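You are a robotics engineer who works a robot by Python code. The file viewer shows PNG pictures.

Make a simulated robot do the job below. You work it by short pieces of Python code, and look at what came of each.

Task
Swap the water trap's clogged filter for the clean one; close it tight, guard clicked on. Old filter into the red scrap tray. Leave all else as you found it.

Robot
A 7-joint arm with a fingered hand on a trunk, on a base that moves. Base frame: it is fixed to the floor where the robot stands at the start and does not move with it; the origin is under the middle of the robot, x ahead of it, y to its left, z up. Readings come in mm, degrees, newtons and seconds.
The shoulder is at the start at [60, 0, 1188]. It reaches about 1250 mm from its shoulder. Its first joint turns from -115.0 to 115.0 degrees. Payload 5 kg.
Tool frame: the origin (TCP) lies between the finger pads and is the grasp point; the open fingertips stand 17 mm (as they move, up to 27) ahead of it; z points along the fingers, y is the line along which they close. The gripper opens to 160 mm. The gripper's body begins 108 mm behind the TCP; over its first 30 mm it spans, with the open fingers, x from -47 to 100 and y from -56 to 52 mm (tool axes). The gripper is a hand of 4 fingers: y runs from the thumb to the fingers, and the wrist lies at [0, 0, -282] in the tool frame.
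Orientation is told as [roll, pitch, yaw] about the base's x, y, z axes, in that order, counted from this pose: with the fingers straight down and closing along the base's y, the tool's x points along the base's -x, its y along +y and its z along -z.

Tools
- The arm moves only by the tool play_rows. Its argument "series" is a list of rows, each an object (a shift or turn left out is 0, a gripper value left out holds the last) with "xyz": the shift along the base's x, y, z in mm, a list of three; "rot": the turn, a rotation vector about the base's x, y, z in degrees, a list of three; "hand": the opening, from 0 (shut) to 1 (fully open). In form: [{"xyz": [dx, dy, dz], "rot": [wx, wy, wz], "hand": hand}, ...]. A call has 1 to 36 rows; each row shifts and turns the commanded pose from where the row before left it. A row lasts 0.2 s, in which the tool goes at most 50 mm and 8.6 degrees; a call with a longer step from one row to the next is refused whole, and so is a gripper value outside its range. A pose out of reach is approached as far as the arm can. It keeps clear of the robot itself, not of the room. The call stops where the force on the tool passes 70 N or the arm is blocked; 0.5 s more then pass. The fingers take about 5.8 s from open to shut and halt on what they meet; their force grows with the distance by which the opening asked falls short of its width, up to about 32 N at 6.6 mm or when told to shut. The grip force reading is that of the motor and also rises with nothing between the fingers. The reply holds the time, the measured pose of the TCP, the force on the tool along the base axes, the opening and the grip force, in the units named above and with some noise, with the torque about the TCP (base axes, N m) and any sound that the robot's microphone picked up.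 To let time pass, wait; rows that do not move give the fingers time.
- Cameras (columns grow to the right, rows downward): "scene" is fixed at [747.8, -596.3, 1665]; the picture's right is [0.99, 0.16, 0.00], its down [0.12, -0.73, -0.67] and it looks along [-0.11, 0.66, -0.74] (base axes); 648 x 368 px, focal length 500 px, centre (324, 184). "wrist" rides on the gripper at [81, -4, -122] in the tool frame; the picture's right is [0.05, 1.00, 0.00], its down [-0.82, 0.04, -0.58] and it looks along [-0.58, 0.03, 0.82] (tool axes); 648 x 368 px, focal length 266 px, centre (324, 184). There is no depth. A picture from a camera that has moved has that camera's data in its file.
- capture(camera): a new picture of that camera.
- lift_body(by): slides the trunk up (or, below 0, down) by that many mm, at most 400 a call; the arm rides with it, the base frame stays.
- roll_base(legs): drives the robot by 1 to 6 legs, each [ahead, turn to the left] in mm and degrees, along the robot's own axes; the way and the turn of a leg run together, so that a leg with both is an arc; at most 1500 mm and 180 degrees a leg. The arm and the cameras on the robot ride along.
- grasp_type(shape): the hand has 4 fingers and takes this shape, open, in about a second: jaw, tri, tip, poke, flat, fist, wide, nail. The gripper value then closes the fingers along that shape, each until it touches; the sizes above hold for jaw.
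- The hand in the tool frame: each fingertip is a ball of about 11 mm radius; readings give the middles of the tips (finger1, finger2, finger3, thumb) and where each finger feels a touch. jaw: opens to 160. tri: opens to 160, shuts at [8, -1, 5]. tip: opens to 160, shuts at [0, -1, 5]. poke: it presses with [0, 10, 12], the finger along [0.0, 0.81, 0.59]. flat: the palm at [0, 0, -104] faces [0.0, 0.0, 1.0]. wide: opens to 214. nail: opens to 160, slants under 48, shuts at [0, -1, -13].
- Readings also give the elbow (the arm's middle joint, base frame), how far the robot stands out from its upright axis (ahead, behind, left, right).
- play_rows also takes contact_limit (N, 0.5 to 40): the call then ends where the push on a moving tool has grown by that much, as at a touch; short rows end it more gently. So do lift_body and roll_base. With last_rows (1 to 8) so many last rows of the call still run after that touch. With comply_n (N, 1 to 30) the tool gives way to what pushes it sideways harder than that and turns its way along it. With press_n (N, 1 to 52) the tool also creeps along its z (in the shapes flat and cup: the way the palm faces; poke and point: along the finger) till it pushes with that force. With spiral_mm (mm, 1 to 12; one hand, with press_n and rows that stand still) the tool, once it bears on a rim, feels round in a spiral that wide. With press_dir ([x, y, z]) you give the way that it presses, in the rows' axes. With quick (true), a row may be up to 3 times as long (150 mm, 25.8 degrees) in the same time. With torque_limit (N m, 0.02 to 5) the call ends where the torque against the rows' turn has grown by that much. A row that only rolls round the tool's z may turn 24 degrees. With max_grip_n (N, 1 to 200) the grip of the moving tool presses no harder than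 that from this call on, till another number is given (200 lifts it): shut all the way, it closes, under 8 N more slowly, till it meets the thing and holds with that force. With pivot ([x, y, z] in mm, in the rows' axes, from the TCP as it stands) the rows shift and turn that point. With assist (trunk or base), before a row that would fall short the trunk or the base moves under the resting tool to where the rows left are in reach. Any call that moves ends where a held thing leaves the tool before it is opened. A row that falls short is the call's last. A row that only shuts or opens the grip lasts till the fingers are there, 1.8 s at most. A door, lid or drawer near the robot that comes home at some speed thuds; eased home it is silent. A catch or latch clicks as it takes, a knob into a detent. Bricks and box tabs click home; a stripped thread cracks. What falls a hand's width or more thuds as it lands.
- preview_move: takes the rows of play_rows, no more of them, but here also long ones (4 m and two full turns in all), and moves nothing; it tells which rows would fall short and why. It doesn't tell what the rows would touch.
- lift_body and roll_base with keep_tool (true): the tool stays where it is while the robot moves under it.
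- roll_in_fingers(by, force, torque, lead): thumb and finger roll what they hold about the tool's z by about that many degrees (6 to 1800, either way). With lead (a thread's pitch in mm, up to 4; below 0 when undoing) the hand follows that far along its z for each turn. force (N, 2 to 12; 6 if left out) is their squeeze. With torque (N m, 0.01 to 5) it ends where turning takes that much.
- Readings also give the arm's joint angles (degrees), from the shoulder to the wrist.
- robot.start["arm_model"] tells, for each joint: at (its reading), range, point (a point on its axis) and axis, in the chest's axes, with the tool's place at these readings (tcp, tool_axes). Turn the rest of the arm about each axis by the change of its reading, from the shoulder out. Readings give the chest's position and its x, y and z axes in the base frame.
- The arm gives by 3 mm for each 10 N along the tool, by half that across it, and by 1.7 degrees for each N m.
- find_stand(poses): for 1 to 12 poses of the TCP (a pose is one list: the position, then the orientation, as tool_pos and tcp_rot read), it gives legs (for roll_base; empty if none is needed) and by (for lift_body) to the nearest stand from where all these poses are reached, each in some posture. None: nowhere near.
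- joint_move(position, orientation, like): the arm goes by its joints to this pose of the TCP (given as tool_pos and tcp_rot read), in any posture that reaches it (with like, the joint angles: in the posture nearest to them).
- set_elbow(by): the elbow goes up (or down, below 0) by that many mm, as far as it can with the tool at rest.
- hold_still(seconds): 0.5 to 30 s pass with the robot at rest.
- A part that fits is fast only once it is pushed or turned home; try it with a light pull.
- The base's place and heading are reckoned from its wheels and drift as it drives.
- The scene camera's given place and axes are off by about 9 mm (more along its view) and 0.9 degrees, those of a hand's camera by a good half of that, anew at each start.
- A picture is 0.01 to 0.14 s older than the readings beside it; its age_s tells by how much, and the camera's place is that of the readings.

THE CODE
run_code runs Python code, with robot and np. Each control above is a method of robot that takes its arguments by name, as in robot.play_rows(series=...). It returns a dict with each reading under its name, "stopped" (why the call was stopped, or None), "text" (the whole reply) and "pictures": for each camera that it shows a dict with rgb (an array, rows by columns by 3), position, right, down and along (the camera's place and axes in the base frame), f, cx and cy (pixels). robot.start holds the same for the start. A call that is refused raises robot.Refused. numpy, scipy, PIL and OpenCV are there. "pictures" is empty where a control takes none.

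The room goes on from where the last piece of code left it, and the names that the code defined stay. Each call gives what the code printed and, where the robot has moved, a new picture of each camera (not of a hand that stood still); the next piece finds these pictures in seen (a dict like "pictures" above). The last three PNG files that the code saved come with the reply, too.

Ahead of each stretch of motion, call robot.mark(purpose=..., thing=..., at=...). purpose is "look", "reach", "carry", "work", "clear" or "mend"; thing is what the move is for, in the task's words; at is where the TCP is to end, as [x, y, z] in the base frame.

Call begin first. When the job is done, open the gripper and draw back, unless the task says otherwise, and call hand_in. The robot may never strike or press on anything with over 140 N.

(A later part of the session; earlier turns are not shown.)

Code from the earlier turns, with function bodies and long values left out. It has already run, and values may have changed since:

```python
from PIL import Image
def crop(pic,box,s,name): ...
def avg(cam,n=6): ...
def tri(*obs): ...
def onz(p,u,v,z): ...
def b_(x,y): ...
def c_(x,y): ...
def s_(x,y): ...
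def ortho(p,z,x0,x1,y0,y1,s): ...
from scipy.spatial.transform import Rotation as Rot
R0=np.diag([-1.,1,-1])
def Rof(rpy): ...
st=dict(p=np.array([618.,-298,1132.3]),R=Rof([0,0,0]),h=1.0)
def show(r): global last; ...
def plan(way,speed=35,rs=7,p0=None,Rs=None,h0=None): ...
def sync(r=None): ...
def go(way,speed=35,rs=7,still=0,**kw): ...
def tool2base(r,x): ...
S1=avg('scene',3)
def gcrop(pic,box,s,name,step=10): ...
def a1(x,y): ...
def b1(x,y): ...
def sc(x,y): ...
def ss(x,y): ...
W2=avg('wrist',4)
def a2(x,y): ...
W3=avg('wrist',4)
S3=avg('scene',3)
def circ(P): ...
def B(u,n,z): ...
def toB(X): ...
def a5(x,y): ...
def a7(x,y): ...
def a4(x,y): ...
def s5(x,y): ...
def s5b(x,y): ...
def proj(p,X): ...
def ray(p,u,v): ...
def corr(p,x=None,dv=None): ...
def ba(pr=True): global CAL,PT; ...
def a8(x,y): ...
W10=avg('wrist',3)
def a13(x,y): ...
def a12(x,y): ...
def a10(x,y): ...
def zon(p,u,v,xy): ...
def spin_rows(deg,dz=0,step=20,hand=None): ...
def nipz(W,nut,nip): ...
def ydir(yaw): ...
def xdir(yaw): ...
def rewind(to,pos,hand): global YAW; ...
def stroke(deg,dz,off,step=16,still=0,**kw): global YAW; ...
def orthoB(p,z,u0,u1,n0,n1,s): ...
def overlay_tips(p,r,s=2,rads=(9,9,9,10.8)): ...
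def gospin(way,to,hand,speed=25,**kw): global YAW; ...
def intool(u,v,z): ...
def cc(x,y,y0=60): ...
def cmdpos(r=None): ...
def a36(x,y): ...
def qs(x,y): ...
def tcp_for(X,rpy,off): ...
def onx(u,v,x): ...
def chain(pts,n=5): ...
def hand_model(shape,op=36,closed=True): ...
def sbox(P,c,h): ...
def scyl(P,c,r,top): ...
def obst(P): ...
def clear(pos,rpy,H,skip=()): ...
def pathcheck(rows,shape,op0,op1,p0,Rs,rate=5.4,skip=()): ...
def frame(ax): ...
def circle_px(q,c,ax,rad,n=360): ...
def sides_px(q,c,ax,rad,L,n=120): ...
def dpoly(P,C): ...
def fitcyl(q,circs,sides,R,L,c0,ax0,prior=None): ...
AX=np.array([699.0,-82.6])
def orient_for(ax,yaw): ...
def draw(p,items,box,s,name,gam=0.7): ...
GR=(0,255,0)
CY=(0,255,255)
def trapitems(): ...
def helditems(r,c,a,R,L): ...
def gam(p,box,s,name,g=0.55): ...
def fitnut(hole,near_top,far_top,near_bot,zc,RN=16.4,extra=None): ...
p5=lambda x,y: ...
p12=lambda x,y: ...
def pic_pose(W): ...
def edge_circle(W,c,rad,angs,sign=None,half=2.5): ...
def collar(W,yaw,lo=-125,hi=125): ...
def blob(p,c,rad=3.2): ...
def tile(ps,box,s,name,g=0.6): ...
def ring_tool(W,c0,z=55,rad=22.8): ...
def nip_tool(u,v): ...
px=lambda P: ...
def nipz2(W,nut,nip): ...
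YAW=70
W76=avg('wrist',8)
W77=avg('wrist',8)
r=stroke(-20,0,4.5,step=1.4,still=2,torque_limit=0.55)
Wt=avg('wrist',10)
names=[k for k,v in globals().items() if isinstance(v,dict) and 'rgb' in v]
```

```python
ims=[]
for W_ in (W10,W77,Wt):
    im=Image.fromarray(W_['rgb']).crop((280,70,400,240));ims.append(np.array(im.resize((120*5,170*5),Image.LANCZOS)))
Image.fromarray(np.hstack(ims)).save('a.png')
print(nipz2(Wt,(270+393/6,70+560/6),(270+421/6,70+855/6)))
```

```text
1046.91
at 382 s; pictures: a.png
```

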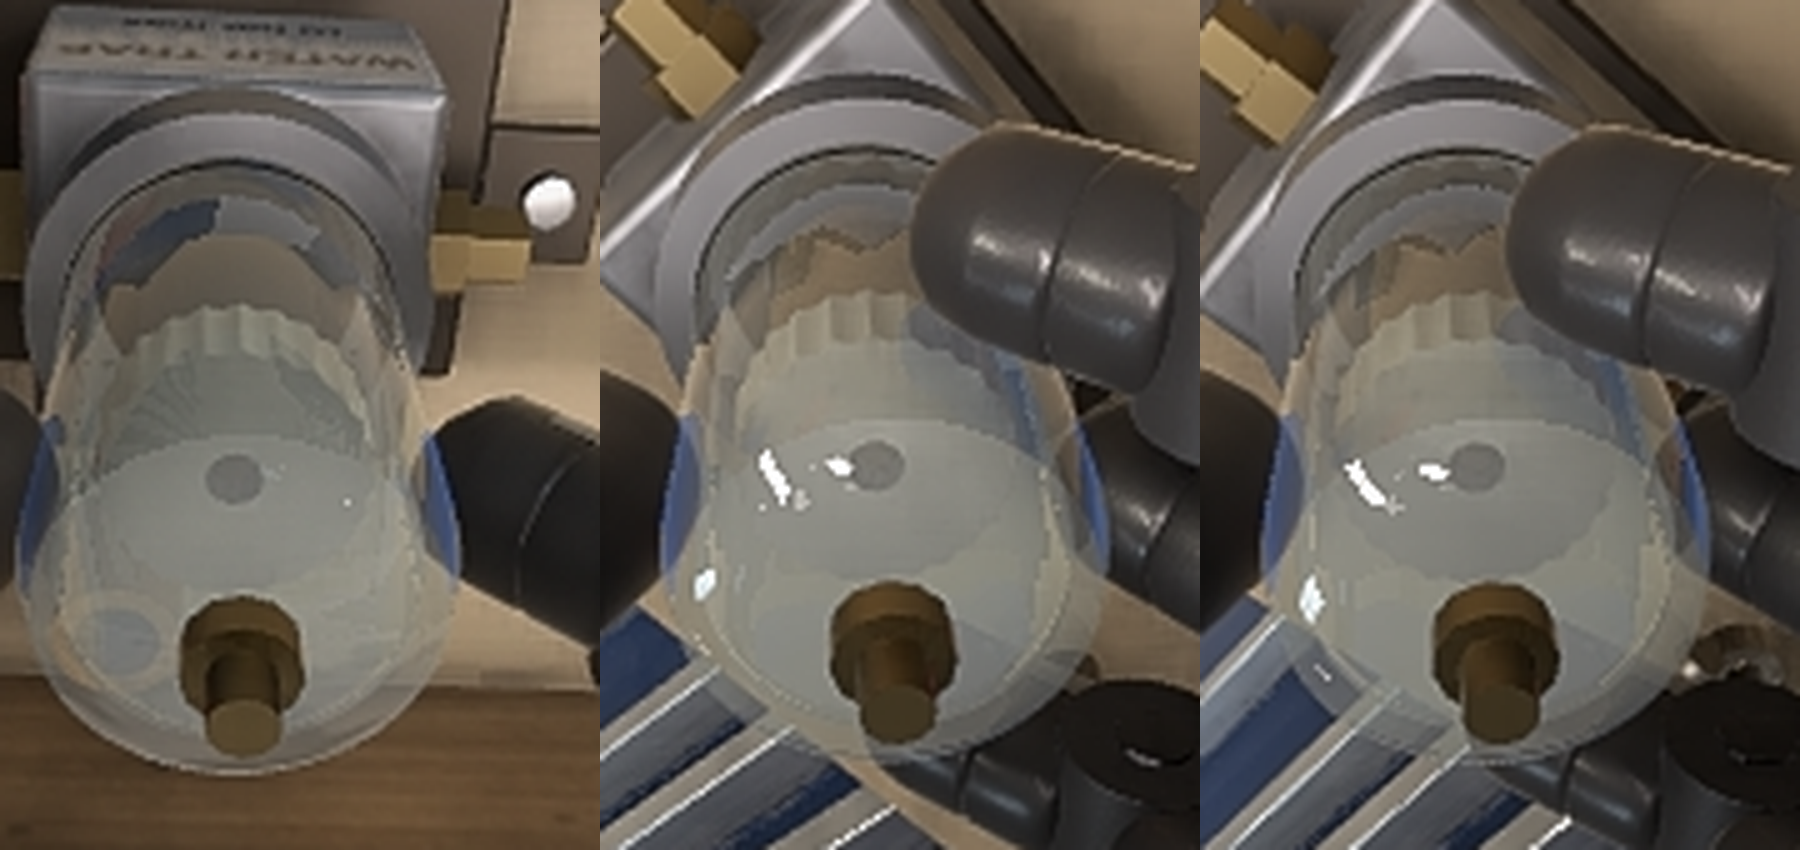

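```python
r=stroke(-16,0,4.5,step=0.6,still=2,torque_limit=0.43)
```

```text
clock: 386.3
tool_pos: [694.3, -79.6, 1013.3]
tcp_rot: [0.7, 0.1, -113.6]
contact_force: [-1.1, -0.6, 2.0]
torque: [0.05, -0.07, 0.53]
opening: 30.9
gripper_force: 24.2
shape: jaw
fingertips: [[29.3, 16.1, 3.7], [-0.2, 35.5, 7.1], [-30.4, 15.5, 2.8], [0.2, -26.5, 2.2]]
touch: [[21.6, 11.6, 3.2], [0.0, 28.3, 7.2], [-22.2, 12.8, 2.5], [0.0, -17.4, 3.1]]
joint angles: [5.3, 29.9, -2.4, 106.4, 1.6, 43.0, 15.2]
joints allow a turn about the tool's z of: [200.0, -240.0]
stopped in row 12: the torque grew by the amount asked; the commanded pose is now the measured one
at 386 s; pictures: scene, wrist
```

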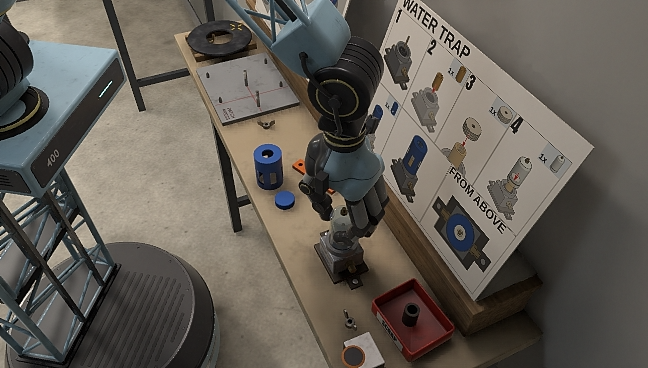

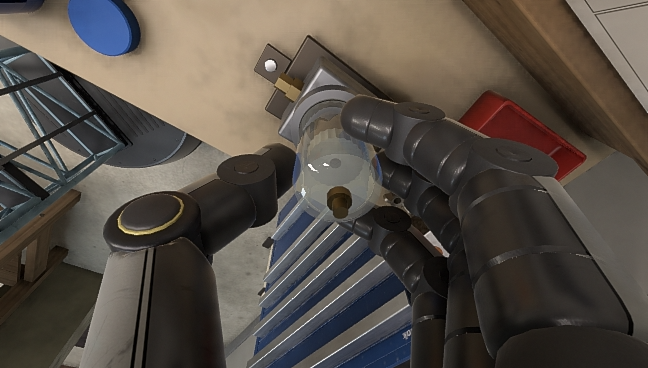

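```python
robot.mark(purpose='clear',thing='bowl of the water trap',at=[697,-81,1085])
r=robot.play_rows(series=[dict(hand=0.40)]);show(r)
st['h']=0.40
G0=np.array([525.3,86.3])
tg=np.r_[G0-1.0*ydir(34)[:2],1016]
r=go([([697,-81,1030],[0,0,-113],0.47,15),([697,-81,1084],[0,0,-104],0.47,30)])
assert not r['stopped']
robot.mark(purpose='reach',thing='guard',at=[float(tg[0]),float(tg[1]),966.])
r=go([([670,-55,1092],[0,0,-82],0.48),([tg[0]+12,tg[1]-12,1045],[0,0,22],0.48),(tg,[0,0,34],0.48,18)],speed=35,rs=8)
YAW=34
W78=avg('wrist',6);S78=avg('scene',6)
draw(W78,[([*G0,978],[0,0,1],27,GR),([*G0,978],[0,0,1],11,GR),([*G0,902],[0,0,1],27,CY)],(250,40,420,200),6,'a.png')
draw(S78,[([*G0,978],[0,0,1],27,GR),([*G0,978],[0,0,1],11,GR),([*G0,902],[0,0,1],27,CY)],(220,100,320,200),8,'b.png')
```

```text
clock: 388.3
tool_pos: [694.4, -79.5, 1013.1]
tcp_rot: [0.6, -0.1, -114.6]
contact_force: [-0.7, -0.7, -0.2]
mean force: [-0.18, -0.17, 0.19]
torque: [-0.01, 0.02, -0.02]
opening: 64.7
gripper_force: 0.1
shape: jaw
fingertips: [[30.0, 41.3, 6.0], [-0.5, 45.9, 6.3], [-30.0, 41.3, 5.7], [0.1, -43.4, 4.3]]
joint angles: [5.0, 30.0, -2.7, 106.3, 1.8, 43.2, 16.1]
joints allow a turn about the tool's z of: [200.0, -240.0]
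clock: 389.8
tool_pos: [698.4, -82.6, 1084.3]
tcp_rot: [-0.2, -0.1, -104.8]
contact_force: [-0.2, -0.1, 0.0]
torque: [0.02, 0.02, 0.01]
opening: 74.7
gripper_force: 0.1
shape: jaw
fingertips: [[29.9, 48.4, 5.9], [-0.7, 47.8, 5.8], [-30.3, 46.8, 5.7], [-0.4, -49.7, 4.3]]
joint angles: [6.8, 25.7, -0.6, 102.5, 0.2, 52.0, 7.4]
joints allow a turn about the tool's z of: [210.0, -230.0]
clock: 394.0
tool_pos: [526.6, 87.3, 1016.3]
tcp_rot: [-0.4, -0.1, 33.4]
contact_force: [0.3, -0.3, -0.7]
torque: [-0.02, 0.02, -0.05]
opening: 75.9
gripper_force: 0.1
shape: jaw
fingertips: [[29.8, 49.3, 6.3], [-0.7, 47.8, 5.8], [-29.3, 48.6, 5.8], [0.4, -52.0, 4.0]]
joint angles: [15.5, 18.1, 29.5, 129.7, -15.9, 35.3, -97.5]
joints allow a turn about the tool's z of: [350.0, -120.0]
at 394 s; pictures: scene, wrist, a.png, b.png
```

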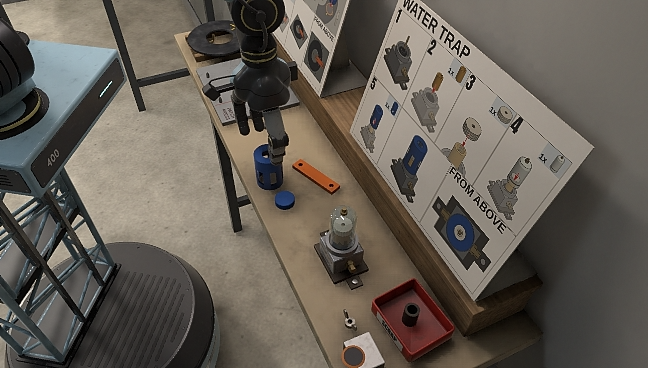

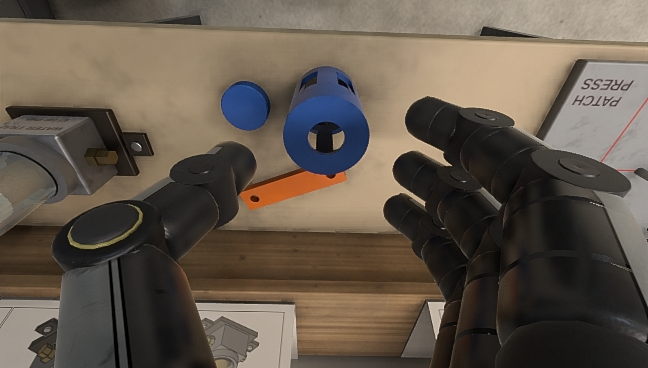

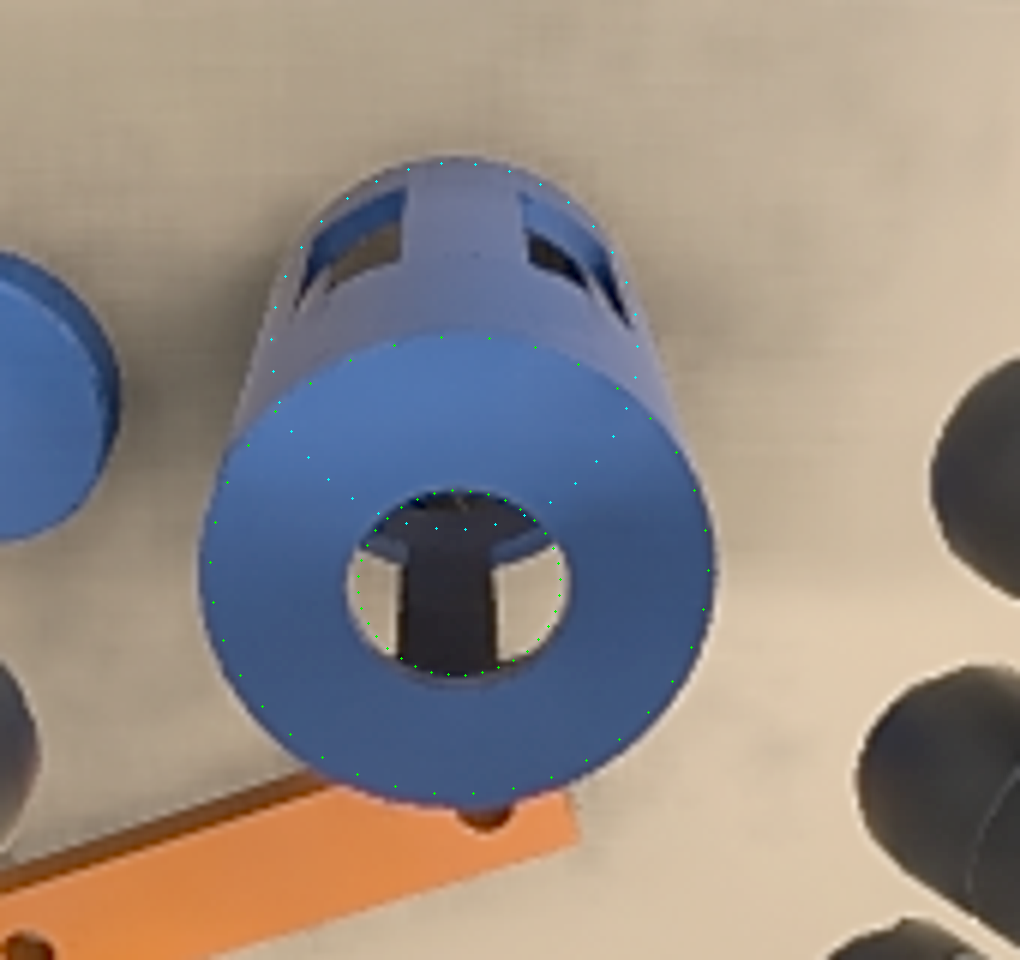

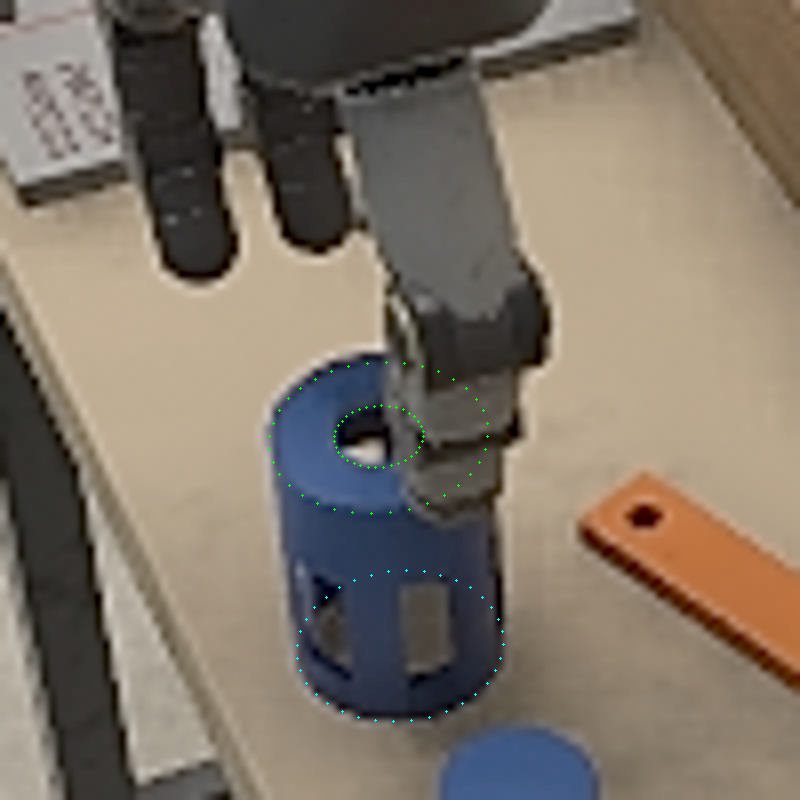

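```python
c=intool(326.5,137.3,38.3);print(c)
d=c[0]*xdir(34)+(c[1]-1.0)*ydir(34);print(d)
tg2=st['p']+np.r_[d[:2]*0.7,0];tg2[2]=966
r=go([(tg2,[0,0,34],0.46)],speed=16)
assert not r['stopped']
r=robot.play_rows(series=[dict(hand=0),dict(hand=0),dict(hand=0)],max_grip_n=28);show(r);st['h']=0
print(circ(r['touch']))
W79=avg('wrist',6);S79=avg('scene',6)
crop(W79,(250,50,420,240),5,'a.png');crop(S79,(220,100,320,200),8,'b.png')
```

```text
[ 1.9  1.2 38.3]
[-1.68700997 -0.896659    0.        ]
clock: 395.4
tool_pos: [525.0, 83.6, 966.4]
tcp_rot: [-0.2, 0.1, 33.1]
contact_force: [-0.3, 0.2, -0.5]
torque: [0.04, -0.01, -0.02]
opening: 73.5
gripper_force: 0.1
shape: jaw
fingertips: [[29.6, 46.5, 6.3], [-0.5, 47.4, 6.4], [-29.5, 46.6, 6.4], [-0.2, -50.7, 5.0]]
joint angles: [12.2, 23.2, 25.8, 131.3, -21.1, 29.2, -92.8]
joints allow a turn about the tool's z of: [350.0, -120.0]
clock: 398.7
tool_pos: [525.5, 85.6, 967.6]
tcp_rot: [-0.2, 0.0, 33.1]
contact_force: [-0.3, 0.1, 0.4]
mean force: [-0.25, 0.11, 0.14]
torque: [0.02, 0.04, 0.05]
opening: 38.8
gripper_force: 19.8
shape: jaw
fingertips: [[30.0, 14.7, 6.8], [-0.1, 35.5, 6.1], [-30.6, 20.9, 6.8], [-0.3, -37.2, 4.5]]
touch: [[22.7, 11.9, 6.5], [0.0, 27.2, 6.3], [-24.5, 15.3, 5.8], [-2.7, -28.4, 4.5]]
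joint angles: [12.3, 23.1, 25.9, 131.3, -21.0, 29.2, -92.9]
joints allow a turn about the tool's z of: [350.0, -120.0]
(array([-1.92, -0.63, 27.73]), array([-0.11,  0.16, -0.1 ,  0.05]))
at 399 s; pictures: scene, wrist, a.png, b.png
```

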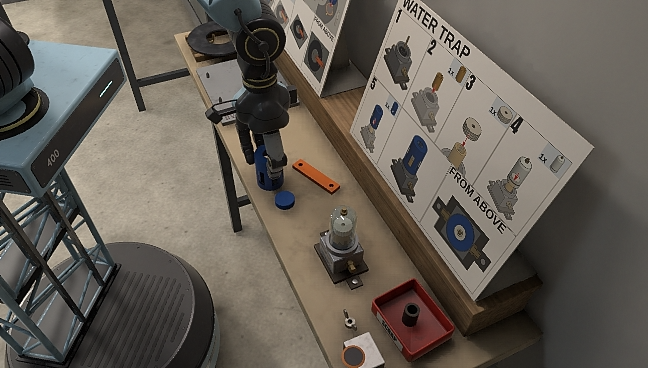

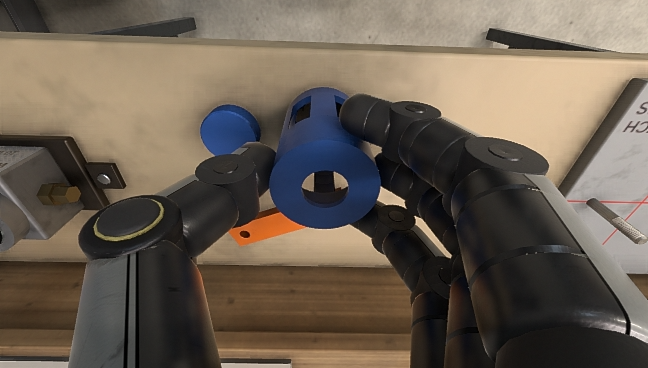

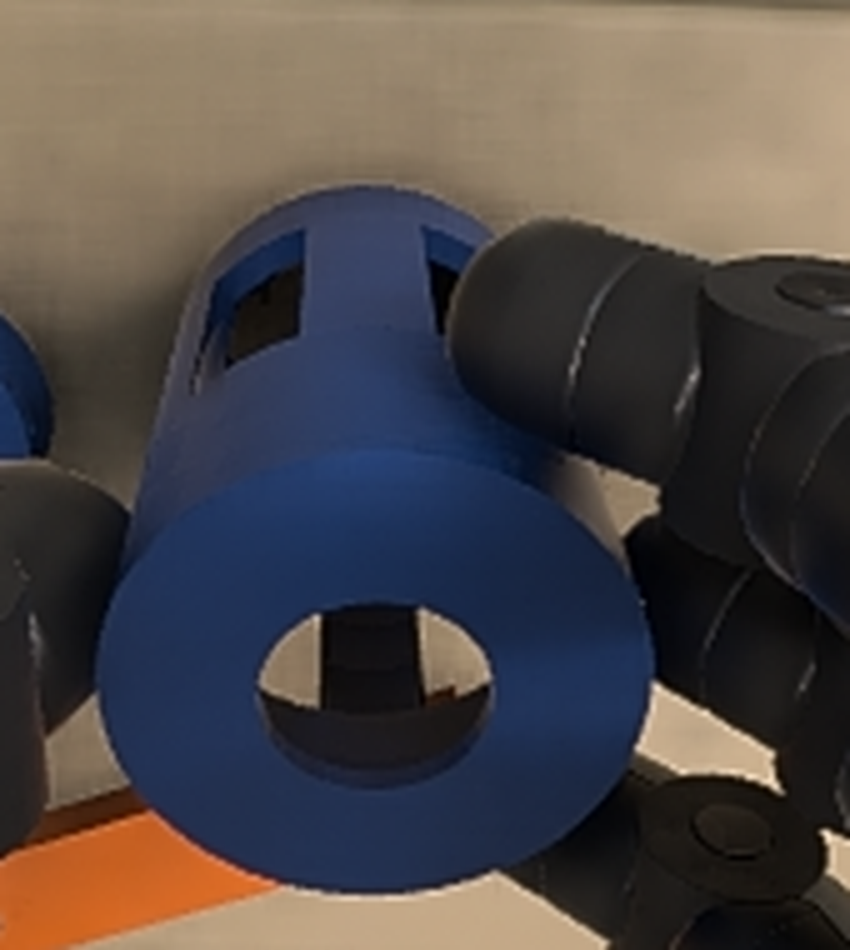

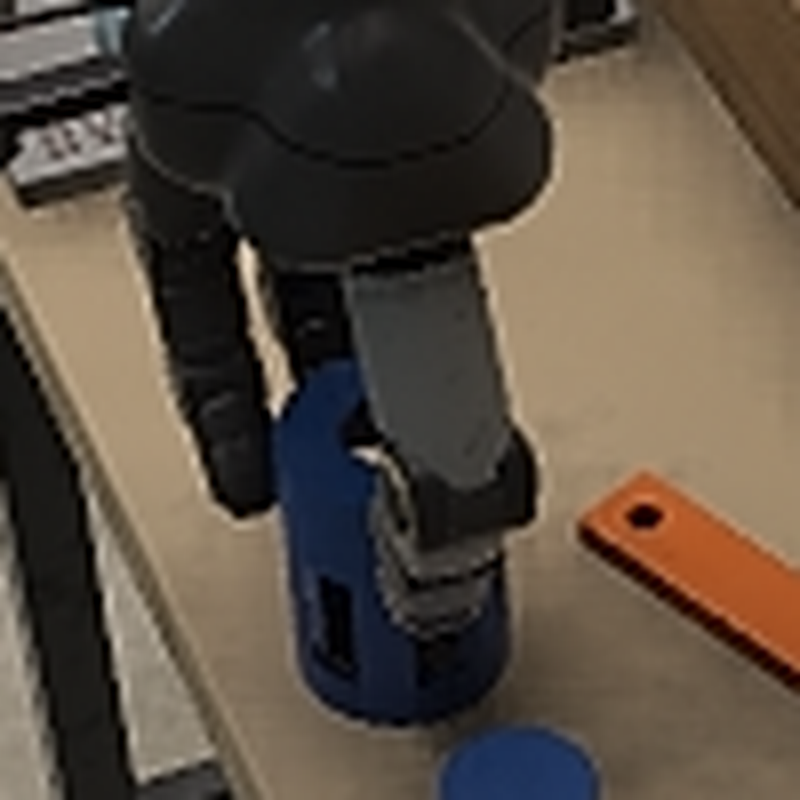

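```python
off=-1.9*xdir(34)-0.6*ydir(34)
T=np.r_[AX-off[:2],1122]
robot.mark(purpose='carry',thing='guard',at=[float(T[0]),float(T[1]),1028.])
p=st['p'].copy()
r=go([([p[0],p[1],995],None,0,15),([555,55,1090],None,0),([640,-25,1128],None,0),(T,None,0,20)],speed=32,still=2)
print(circ(r['touch']))
W80=avg('wrist',8);S80=avg('scene',8)
crop(W80,(250,30,420,240),5,'a.png');crop(S80,(290,120,400,290),6,'b.png')
```

```text
clock: 402.3
tool_pos: [697.7, -82.8, 1120.2]
tcp_rot: [-0.2, 0.0, 33.1]
contact_force: [-0.3, 0.5, -0.6]
mean force: [-0.22, -0.29, -0.7]
torque: [0.0, 0.01, 0.02]
opening: 39.1
gripper_force: 28.2
shape: jaw
fingertips: [[30.0, 14.7, 6.8], [-0.1, 35.5, 6.1], [-30.6, 20.9, 6.8], [-0.3, -37.2, 4.5]]
touch: [[22.9, 12.6, 6.2], [-0.3, 27.4, 6.1], [-25.1, 15.2, 5.2], [-1.8, -28.1, 3.2]]
joint angles: [28.0, 25.5, 26.9, 101.0, -13.7, 56.6, -119.0]
joints allow a turn about the tool's z of: [350.0, -90.0]
(array([-1.87, -0.29, 27.85]), array([ 0.08, -0.11,  0.07, -0.04]))
at 402 s; pictures: scene, wrist, a.png, b.png
```

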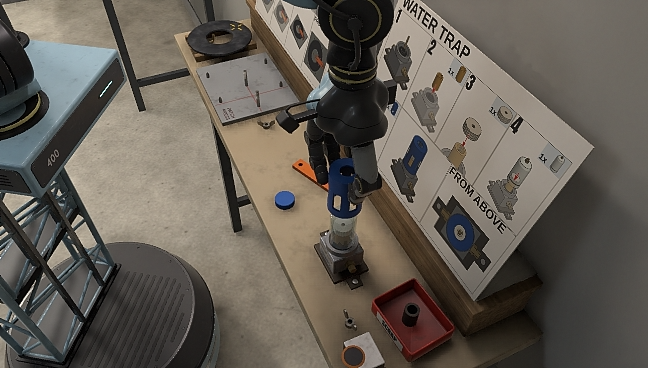

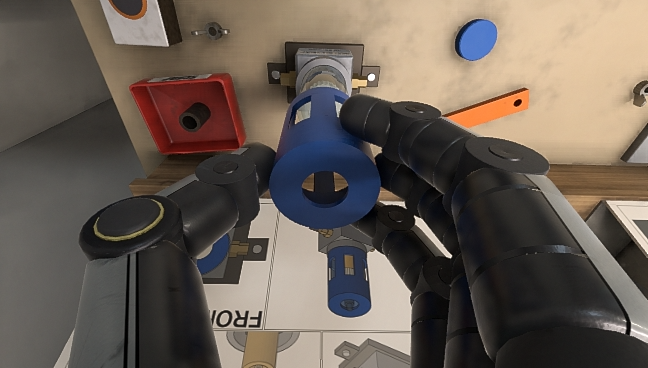

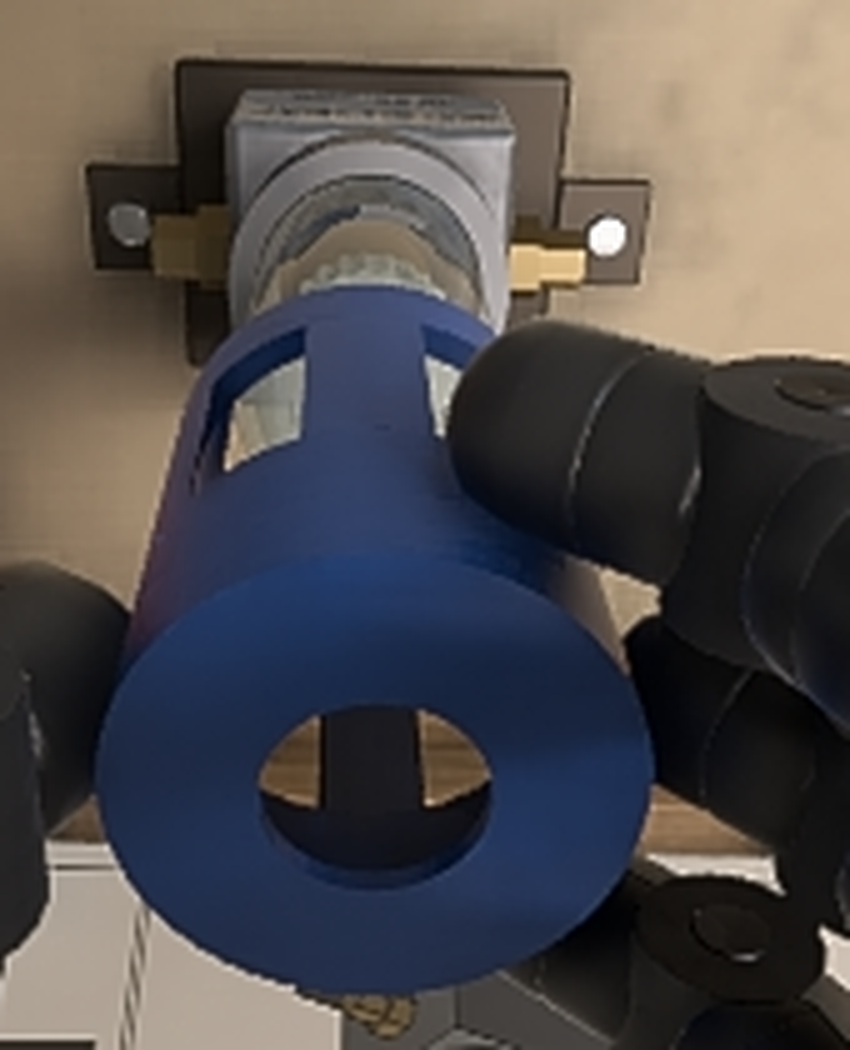

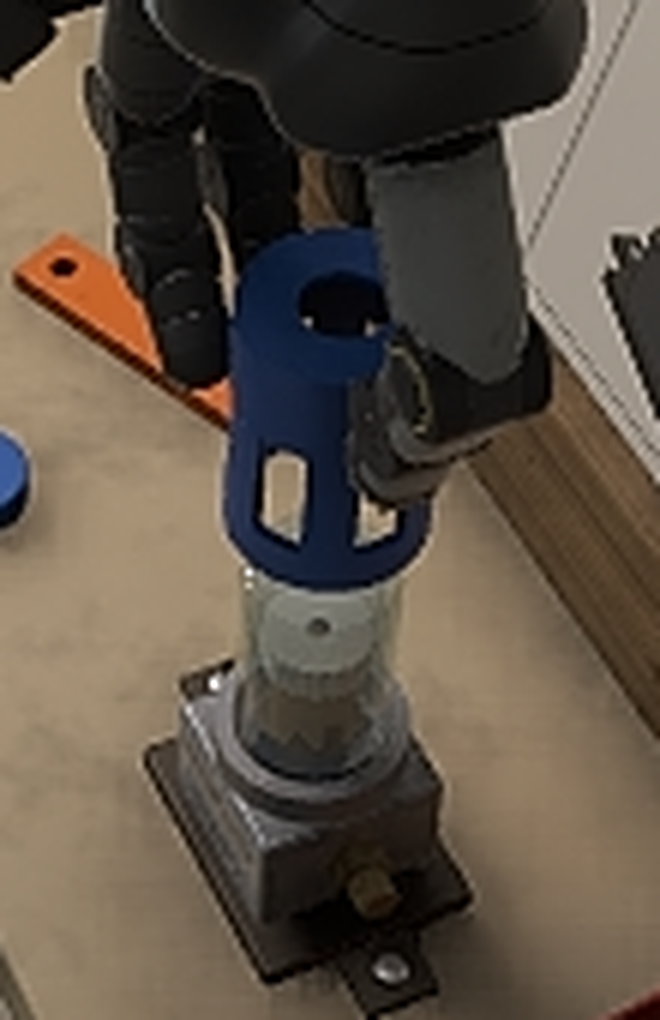

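```python
q=corr(W80)
f5=lambda P:[(250+x/5,30+y/5) for x,y in P]
top=f5([(97,770),(115,850),(180,935),(280,982),(375,993),(480,978),(580,922),(640,830),(653,770),(630,672),(575,612),(375,550),(250,572),(170,620),(120,682)])
bot=f5([(240,332),(270,309),(310,292),(360,285),(410,290),(450,304),(485,326),(212,362)])
hole=f5([(258,782),(290,728),(375,703),(460,728),(494,785),(465,855),(375,888),(290,857)])
sd=f5([(190,410),(165,485),(145,560),(612,620)])
for L in (75,77):
  for R_ in (27.5,27.8):
    c,ax,e=fitcyl(q,[(0,R_,top),(-L,R_,bot)],[],R_,-L,np.r_[AX,1131],[0,0,1])
    print(L,R_,c.round(1),np.degrees(ax[:2]).round(2),(c-L*ax).round(1),round(e,2))
col=f5([(232,275),(245,222),(290,165),(330,144),(375,138),(420,147),(465,180),(500,240)])
from scipy.optimize import least_squares
def fc(x):
    C=circle_px(q,np.r_[x,961.5],np.array([0,0,1.]),29);return dpoly(np.array(col),np.r_[C,C[:1]])
s=least_squares(fc,AX);print('collar',s.x,s.fun.round(2))
print('bolts',onz(q,250+129/5,30+224/5,909.4),onz(q,250+607/5,30+235/5,909.3),PT['boltR'],PT['boltL'])
draw(W80,[(c,ax,27.8,GR),(c-77*ax,ax,27.8,GR),([*AX,961.5],[0,0,1],29,CY)],(250,30,420,240),5,'a.png')
draw(S80,[(c,ax,27.8,GR),(c-77*ax,ax,27.8,GR),([*AX,961.5],[0,0,1],29,CY)],(290,120,400,290),6,'b.png')
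```

```text
75 27.5 [ 697.7  -82.8 1136.3] [0.26 1.05] [ 697.4  -84.2 1061.3] 0.31
75 27.8 [ 698.3  -82.3 1135.3] [0.39 1.13] [ 697.8  -83.8 1060.3] 0.33
77 27.5 [ 697.8  -82.7 1136.1] [-0.05  0.84] [ 697.9  -83.8 1059.1] 0.28
77 27.8 [ 698.5  -82.2 1135. ] [0.08 0.93] [ 698.4  -83.5 1058. ] 0.29
collar [698.52181391 -82.35888622] [-0.54 -0.45 -0.03  0.24  0.29  0.33 -0.4  -0.77]
bolts [ 731.2 -129.2  909.4] [666.4 -35.4 909.3] [ 731.17621263 -129.78732901  909.43156429] [666.931519   -35.42124793 909.27194409]
at 402 s; pictures: a.png, b.png
```

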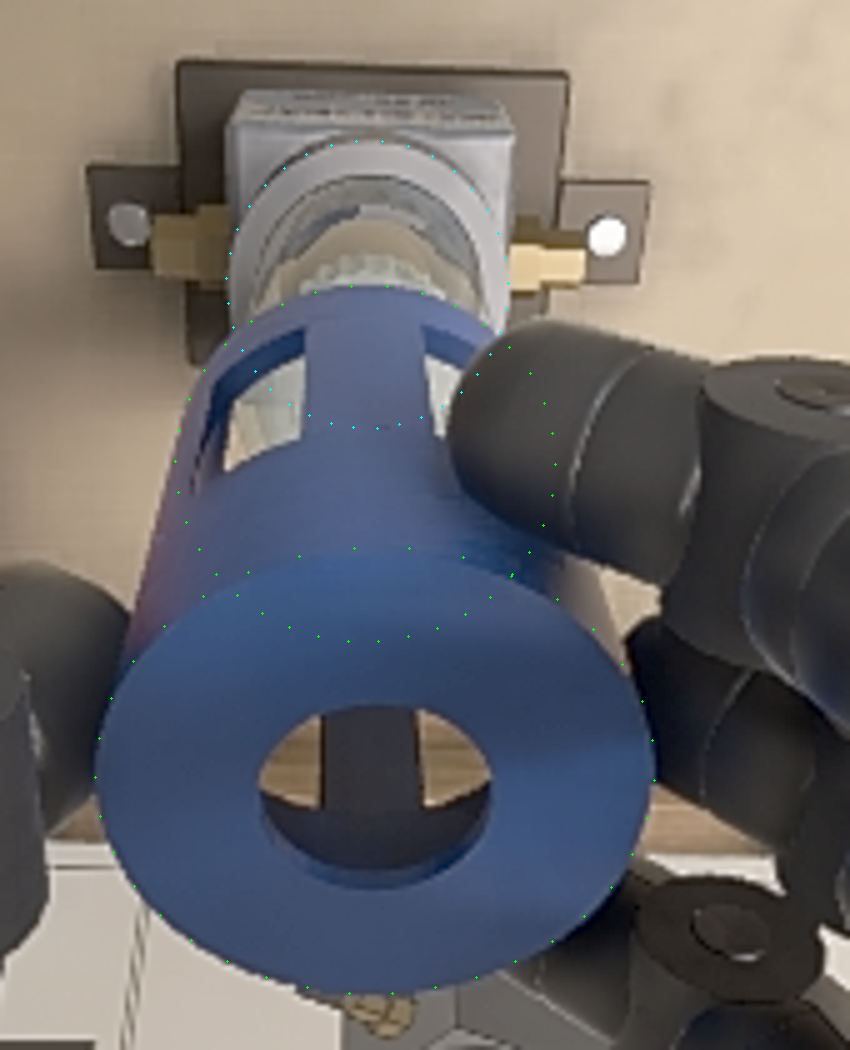

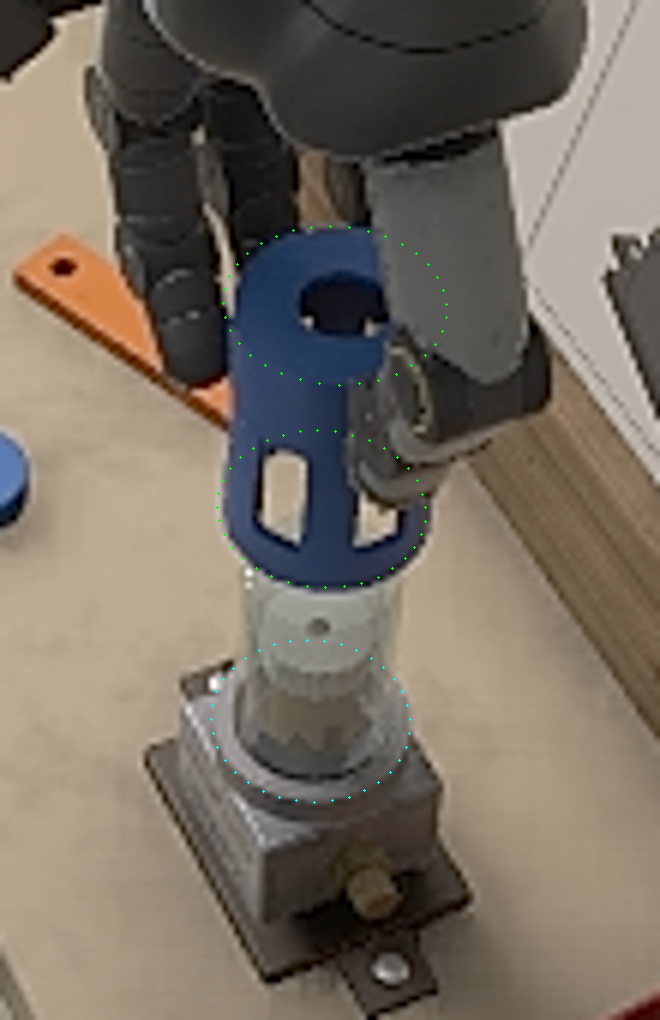

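```python
p=st['p'].copy();print(p)
r=go([([p[0]+0.3,p[1]+0.4,1102],[0.7,0,34],0,5),([p[0]+0.3,p[1]+0.4,1088],None,0,3),([p[0]+0.3,p[1]+0.4,1024],None,0,5)],contact_limit=4)
W81=avg('wrist',6);S81=avg('scene',6)
crop(W81,(250,30,420,240),5,'a.png');crop(S81,(290,120,400,290),6,'b.png')
```

```text
[ 697.08931287  -83.16504397 1122.        ]
clock: 407.6
tool_pos: [696.3, -83.1, 1025.7]
tcp_rot: [0.3, -0.2, 33.1]
contact_force: [-2.4, 0.1, 0.0]
torque: [0.04, 0.08, -0.03]
opening: 39.1
gripper_force: 28.2
shape: jaw
fingertips: [[30.0, 14.7, 6.8], [-0.1, 35.5, 6.1], [-30.4, 20.4, 6.1], [-0.3, -37.2, 4.5]]
touch: [[23.6, 12.5, 6.3], [0.0, 26.6, 5.9], [-24.9, 15.1, 6.1], [-2.1, -28.6, 4.2]]
joint angles: [26.5, 31.7, 24.7, 104.8, -17.0, 47.2, -116.5]
joints allow a turn about the tool's z of: [350.0, -90.0]
heard: snap
stopped in row 23: the force on the tool changed by as much as was asked; the commanded pose now lies on the row's line, as far along as the tool got
at 408 s; pictures: scene, wrist, a.png, b.png
```

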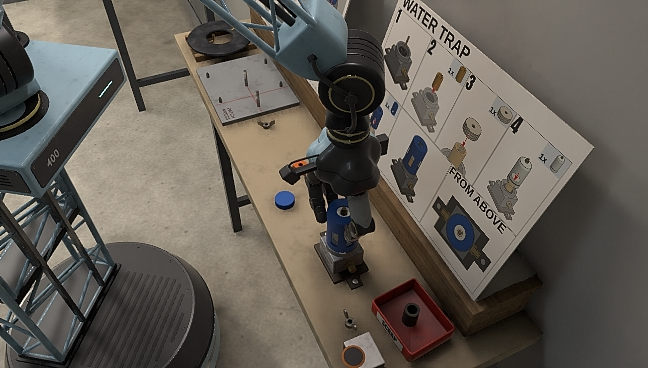

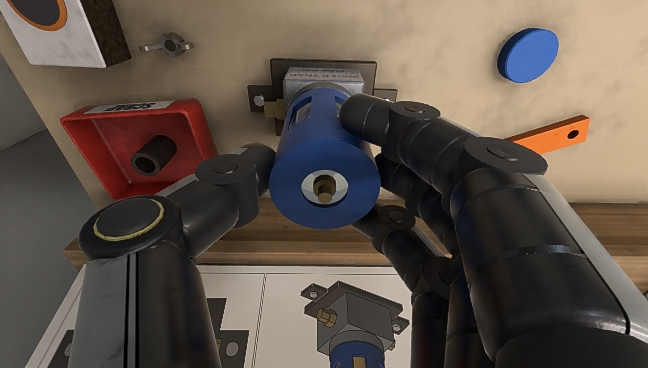

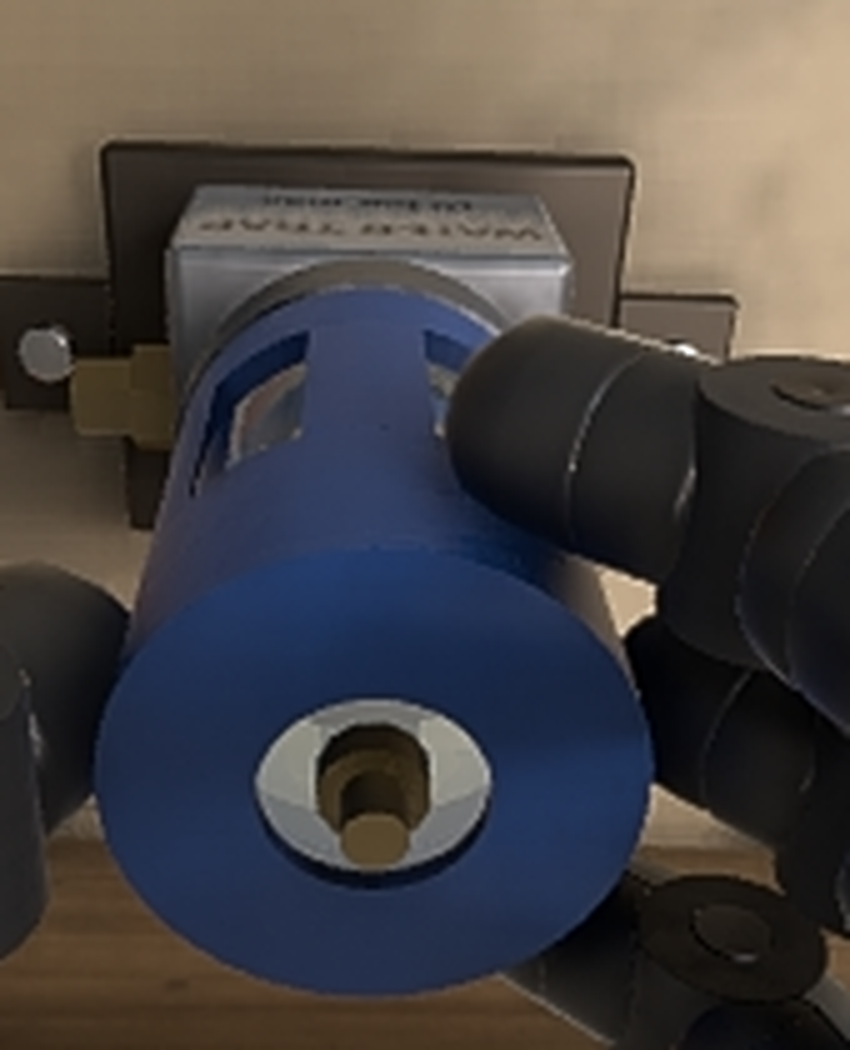

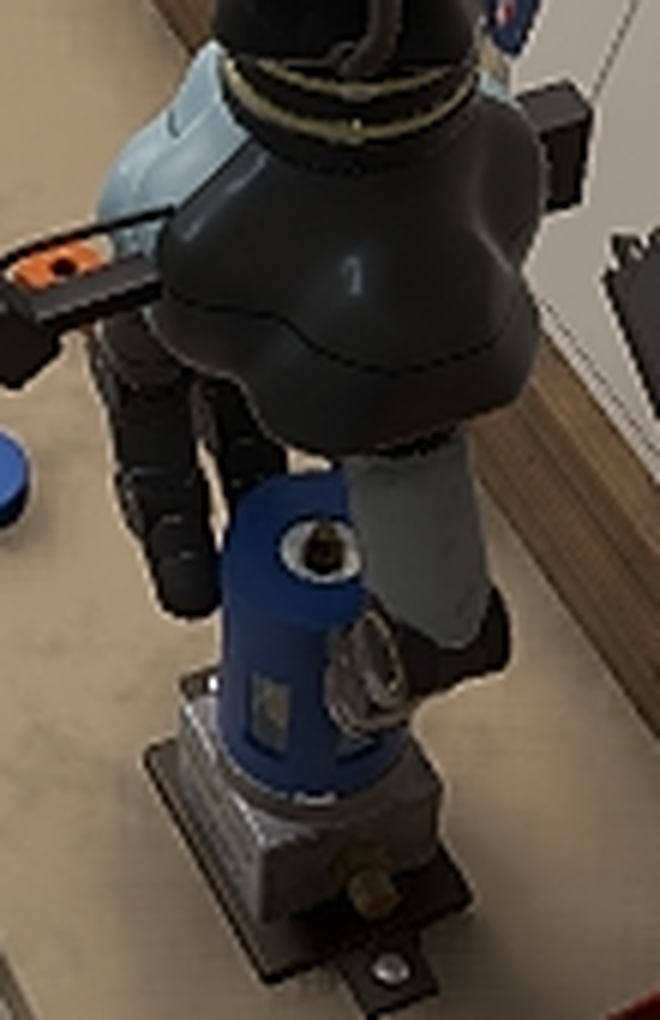

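```python
ims=[]
for W_ in (W2,W3,W81):
    im=Image.fromarray(W_['rgb']).crop((265,55,385,245));ims.append(np.array(im.resize((120*5,190*5),Image.LANCZOS)))
Image.fromarray(np.hstack(ims)).save('a.png')
ims=[]
for W_ in (S1,S3,S81):
    im=Image.fromarray(W_['rgb']).crop((315,190,375,270));ims.append(np.array(im.resize((60*10,80*10),Image.LANCZOS)))
Image.fromarray((255*(np.hstack(ims)/255.)**0.7).astype(np.uint8)).save('b.png')
```

```text
at 408 s; pictures: a.png, b.png
```

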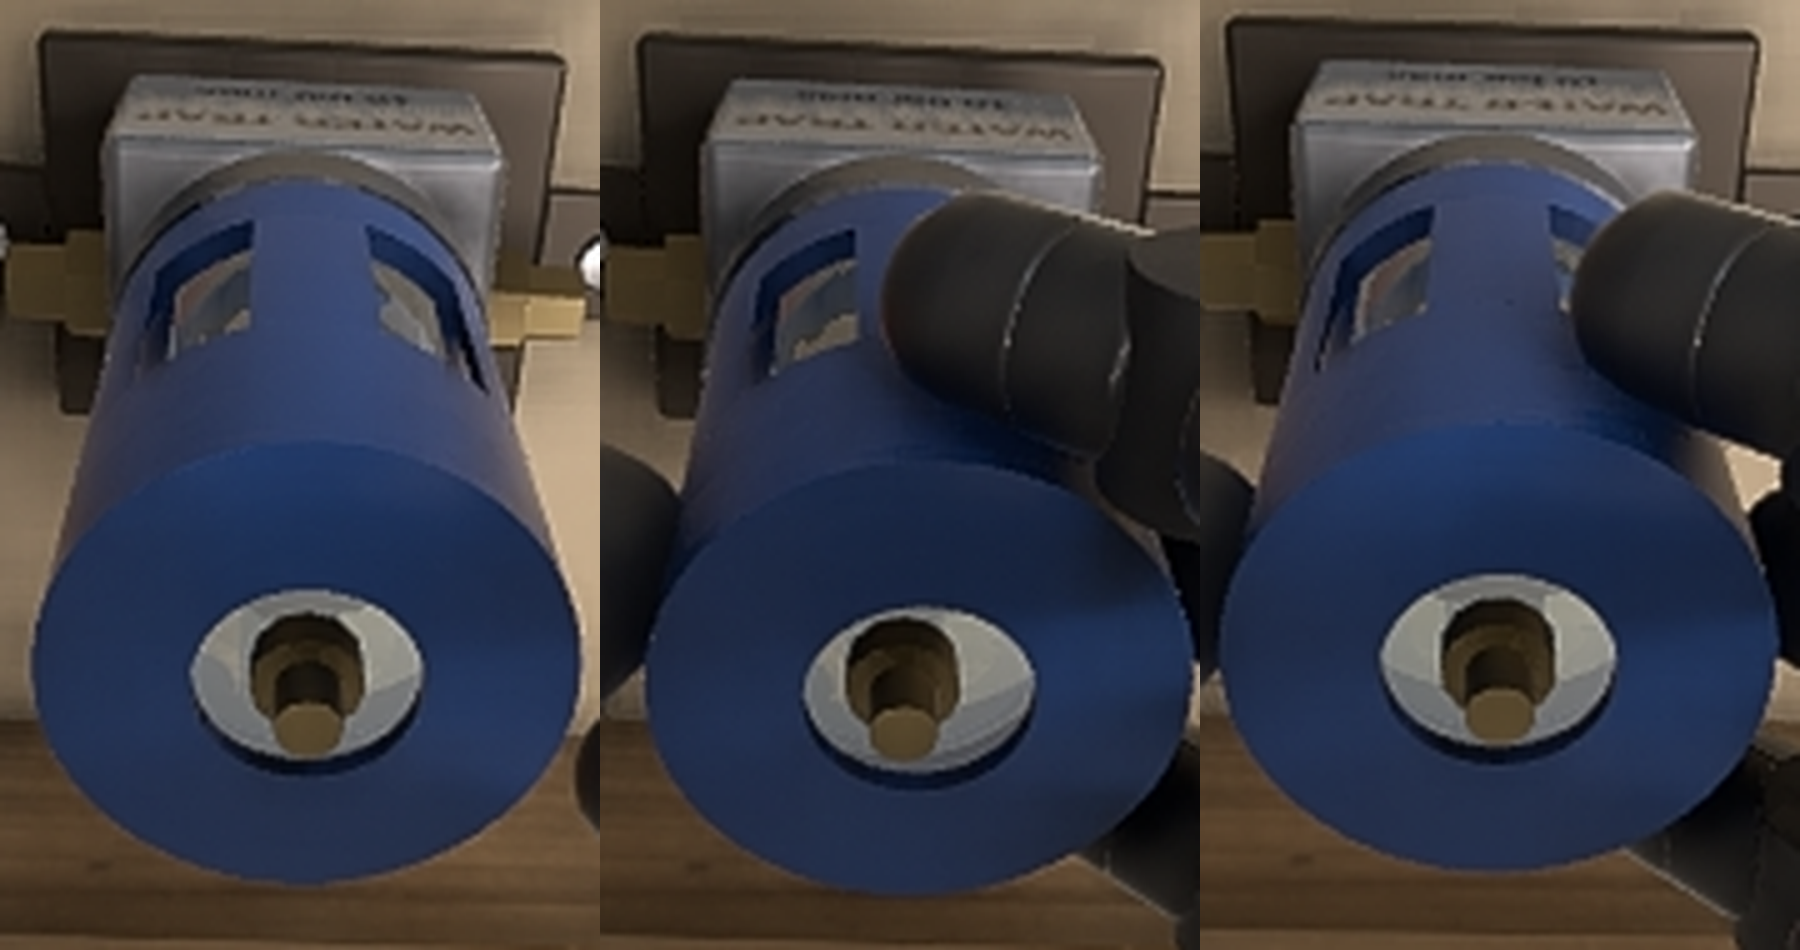

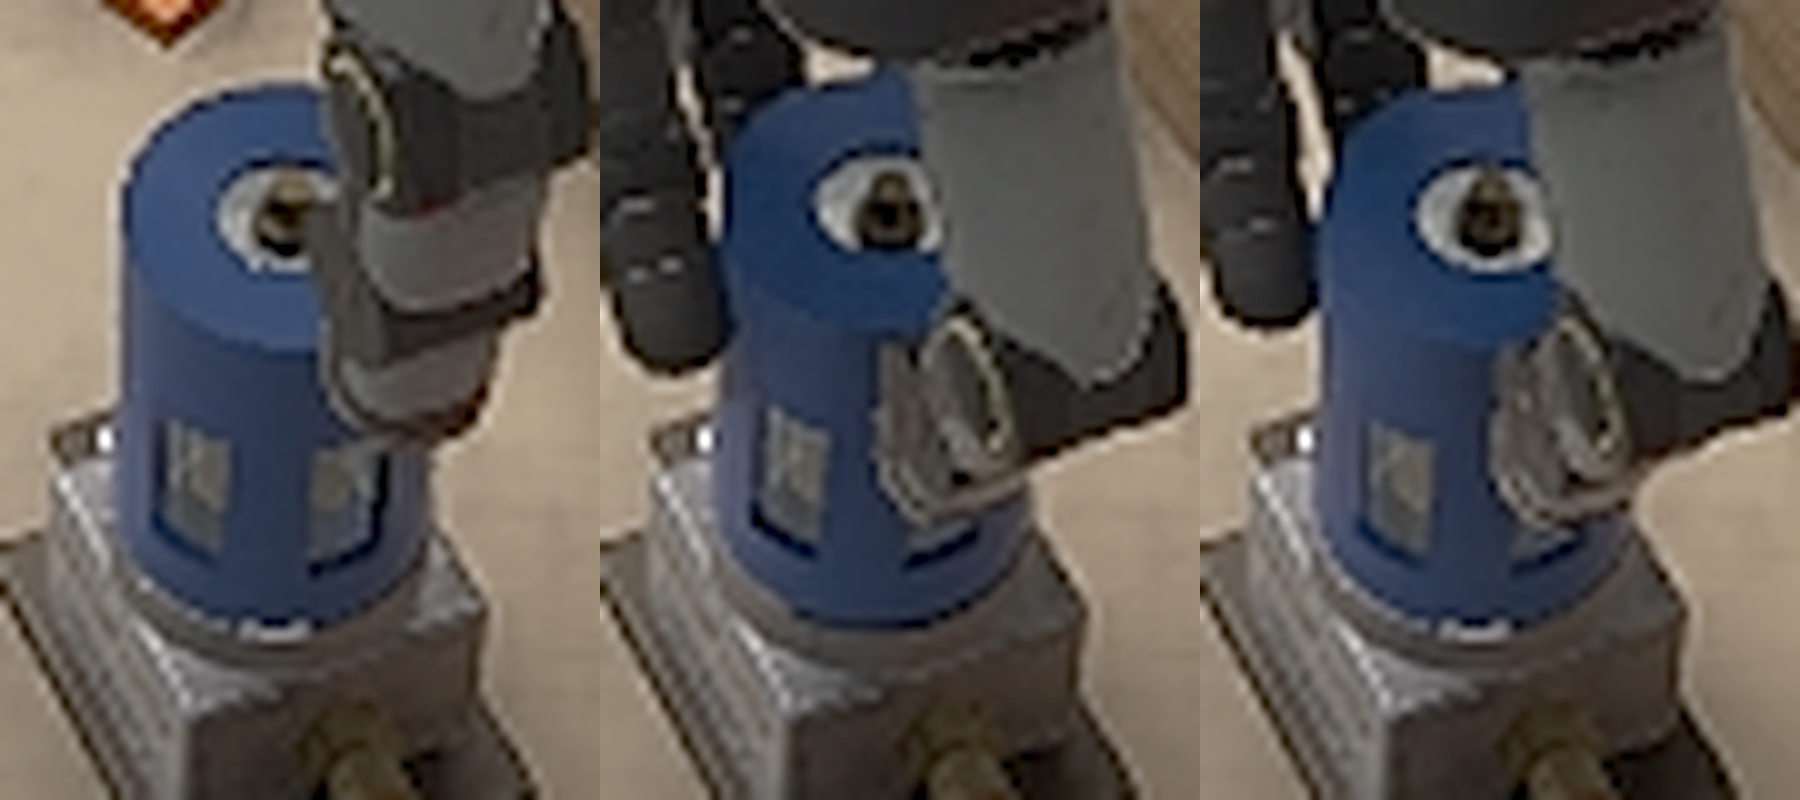

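```python
robot.mark(purpose='work',thing='guard (light pull to check the click)',at=[696.3,-83.1,1026.5])
r=robot.play_rows(series=[dict(xyz=[-0.03,0,0.3])]*10+[dict()]*2,contact_limit=2.0);show(r);sync(r)
W82=avg('wrist',6);S82=avg('scene',6)
ims=[]
for W_ in (S1,S81,S82):
    im=Image.fromarray(W_['rgb']).crop((315,190,375,270));ims.append(np.array(im.resize((60*10,80*10),Image.LANCZOS)))
Image.fromarray((255*(np.hstack(ims)/255.)**0.7).astype(np.uint8)).save('b.png')
```

```text
clock: 408.6
tool_pos: [696.2, -83.1, 1025.8]
tcp_rot: [0.4, -0.1, 33.1]
contact_force: [-1.2, 0.5, -1.0]
torque: [0.05, -0.01, -0.03]
opening: 38.8
gripper_force: 28.1
shape: jaw
fingertips: [[30.0, 14.7, 6.8], [-0.1, 35.5, 6.1], [-30.4, 20.4, 6.1], [-0.3, -37.2, 4.5]]
touch: [[23.4, 12.4, 6.0], [0.0, 27.0, 6.6], [-24.9, 15.0, 5.7], [-2.0, -27.7, 4.0]]
joint angles: [26.6, 31.8, 24.8, 104.8, -16.9, 47.2, -116.6]
joints allow a turn about the tool's z of: [350.0, -90.0]
stopped in row 3: the force on the tool changed by as much as was asked; the commanded pose now lies on the row's line, as far along as the tool got
at 409 s; pictures: scene, wrist, b.png
```

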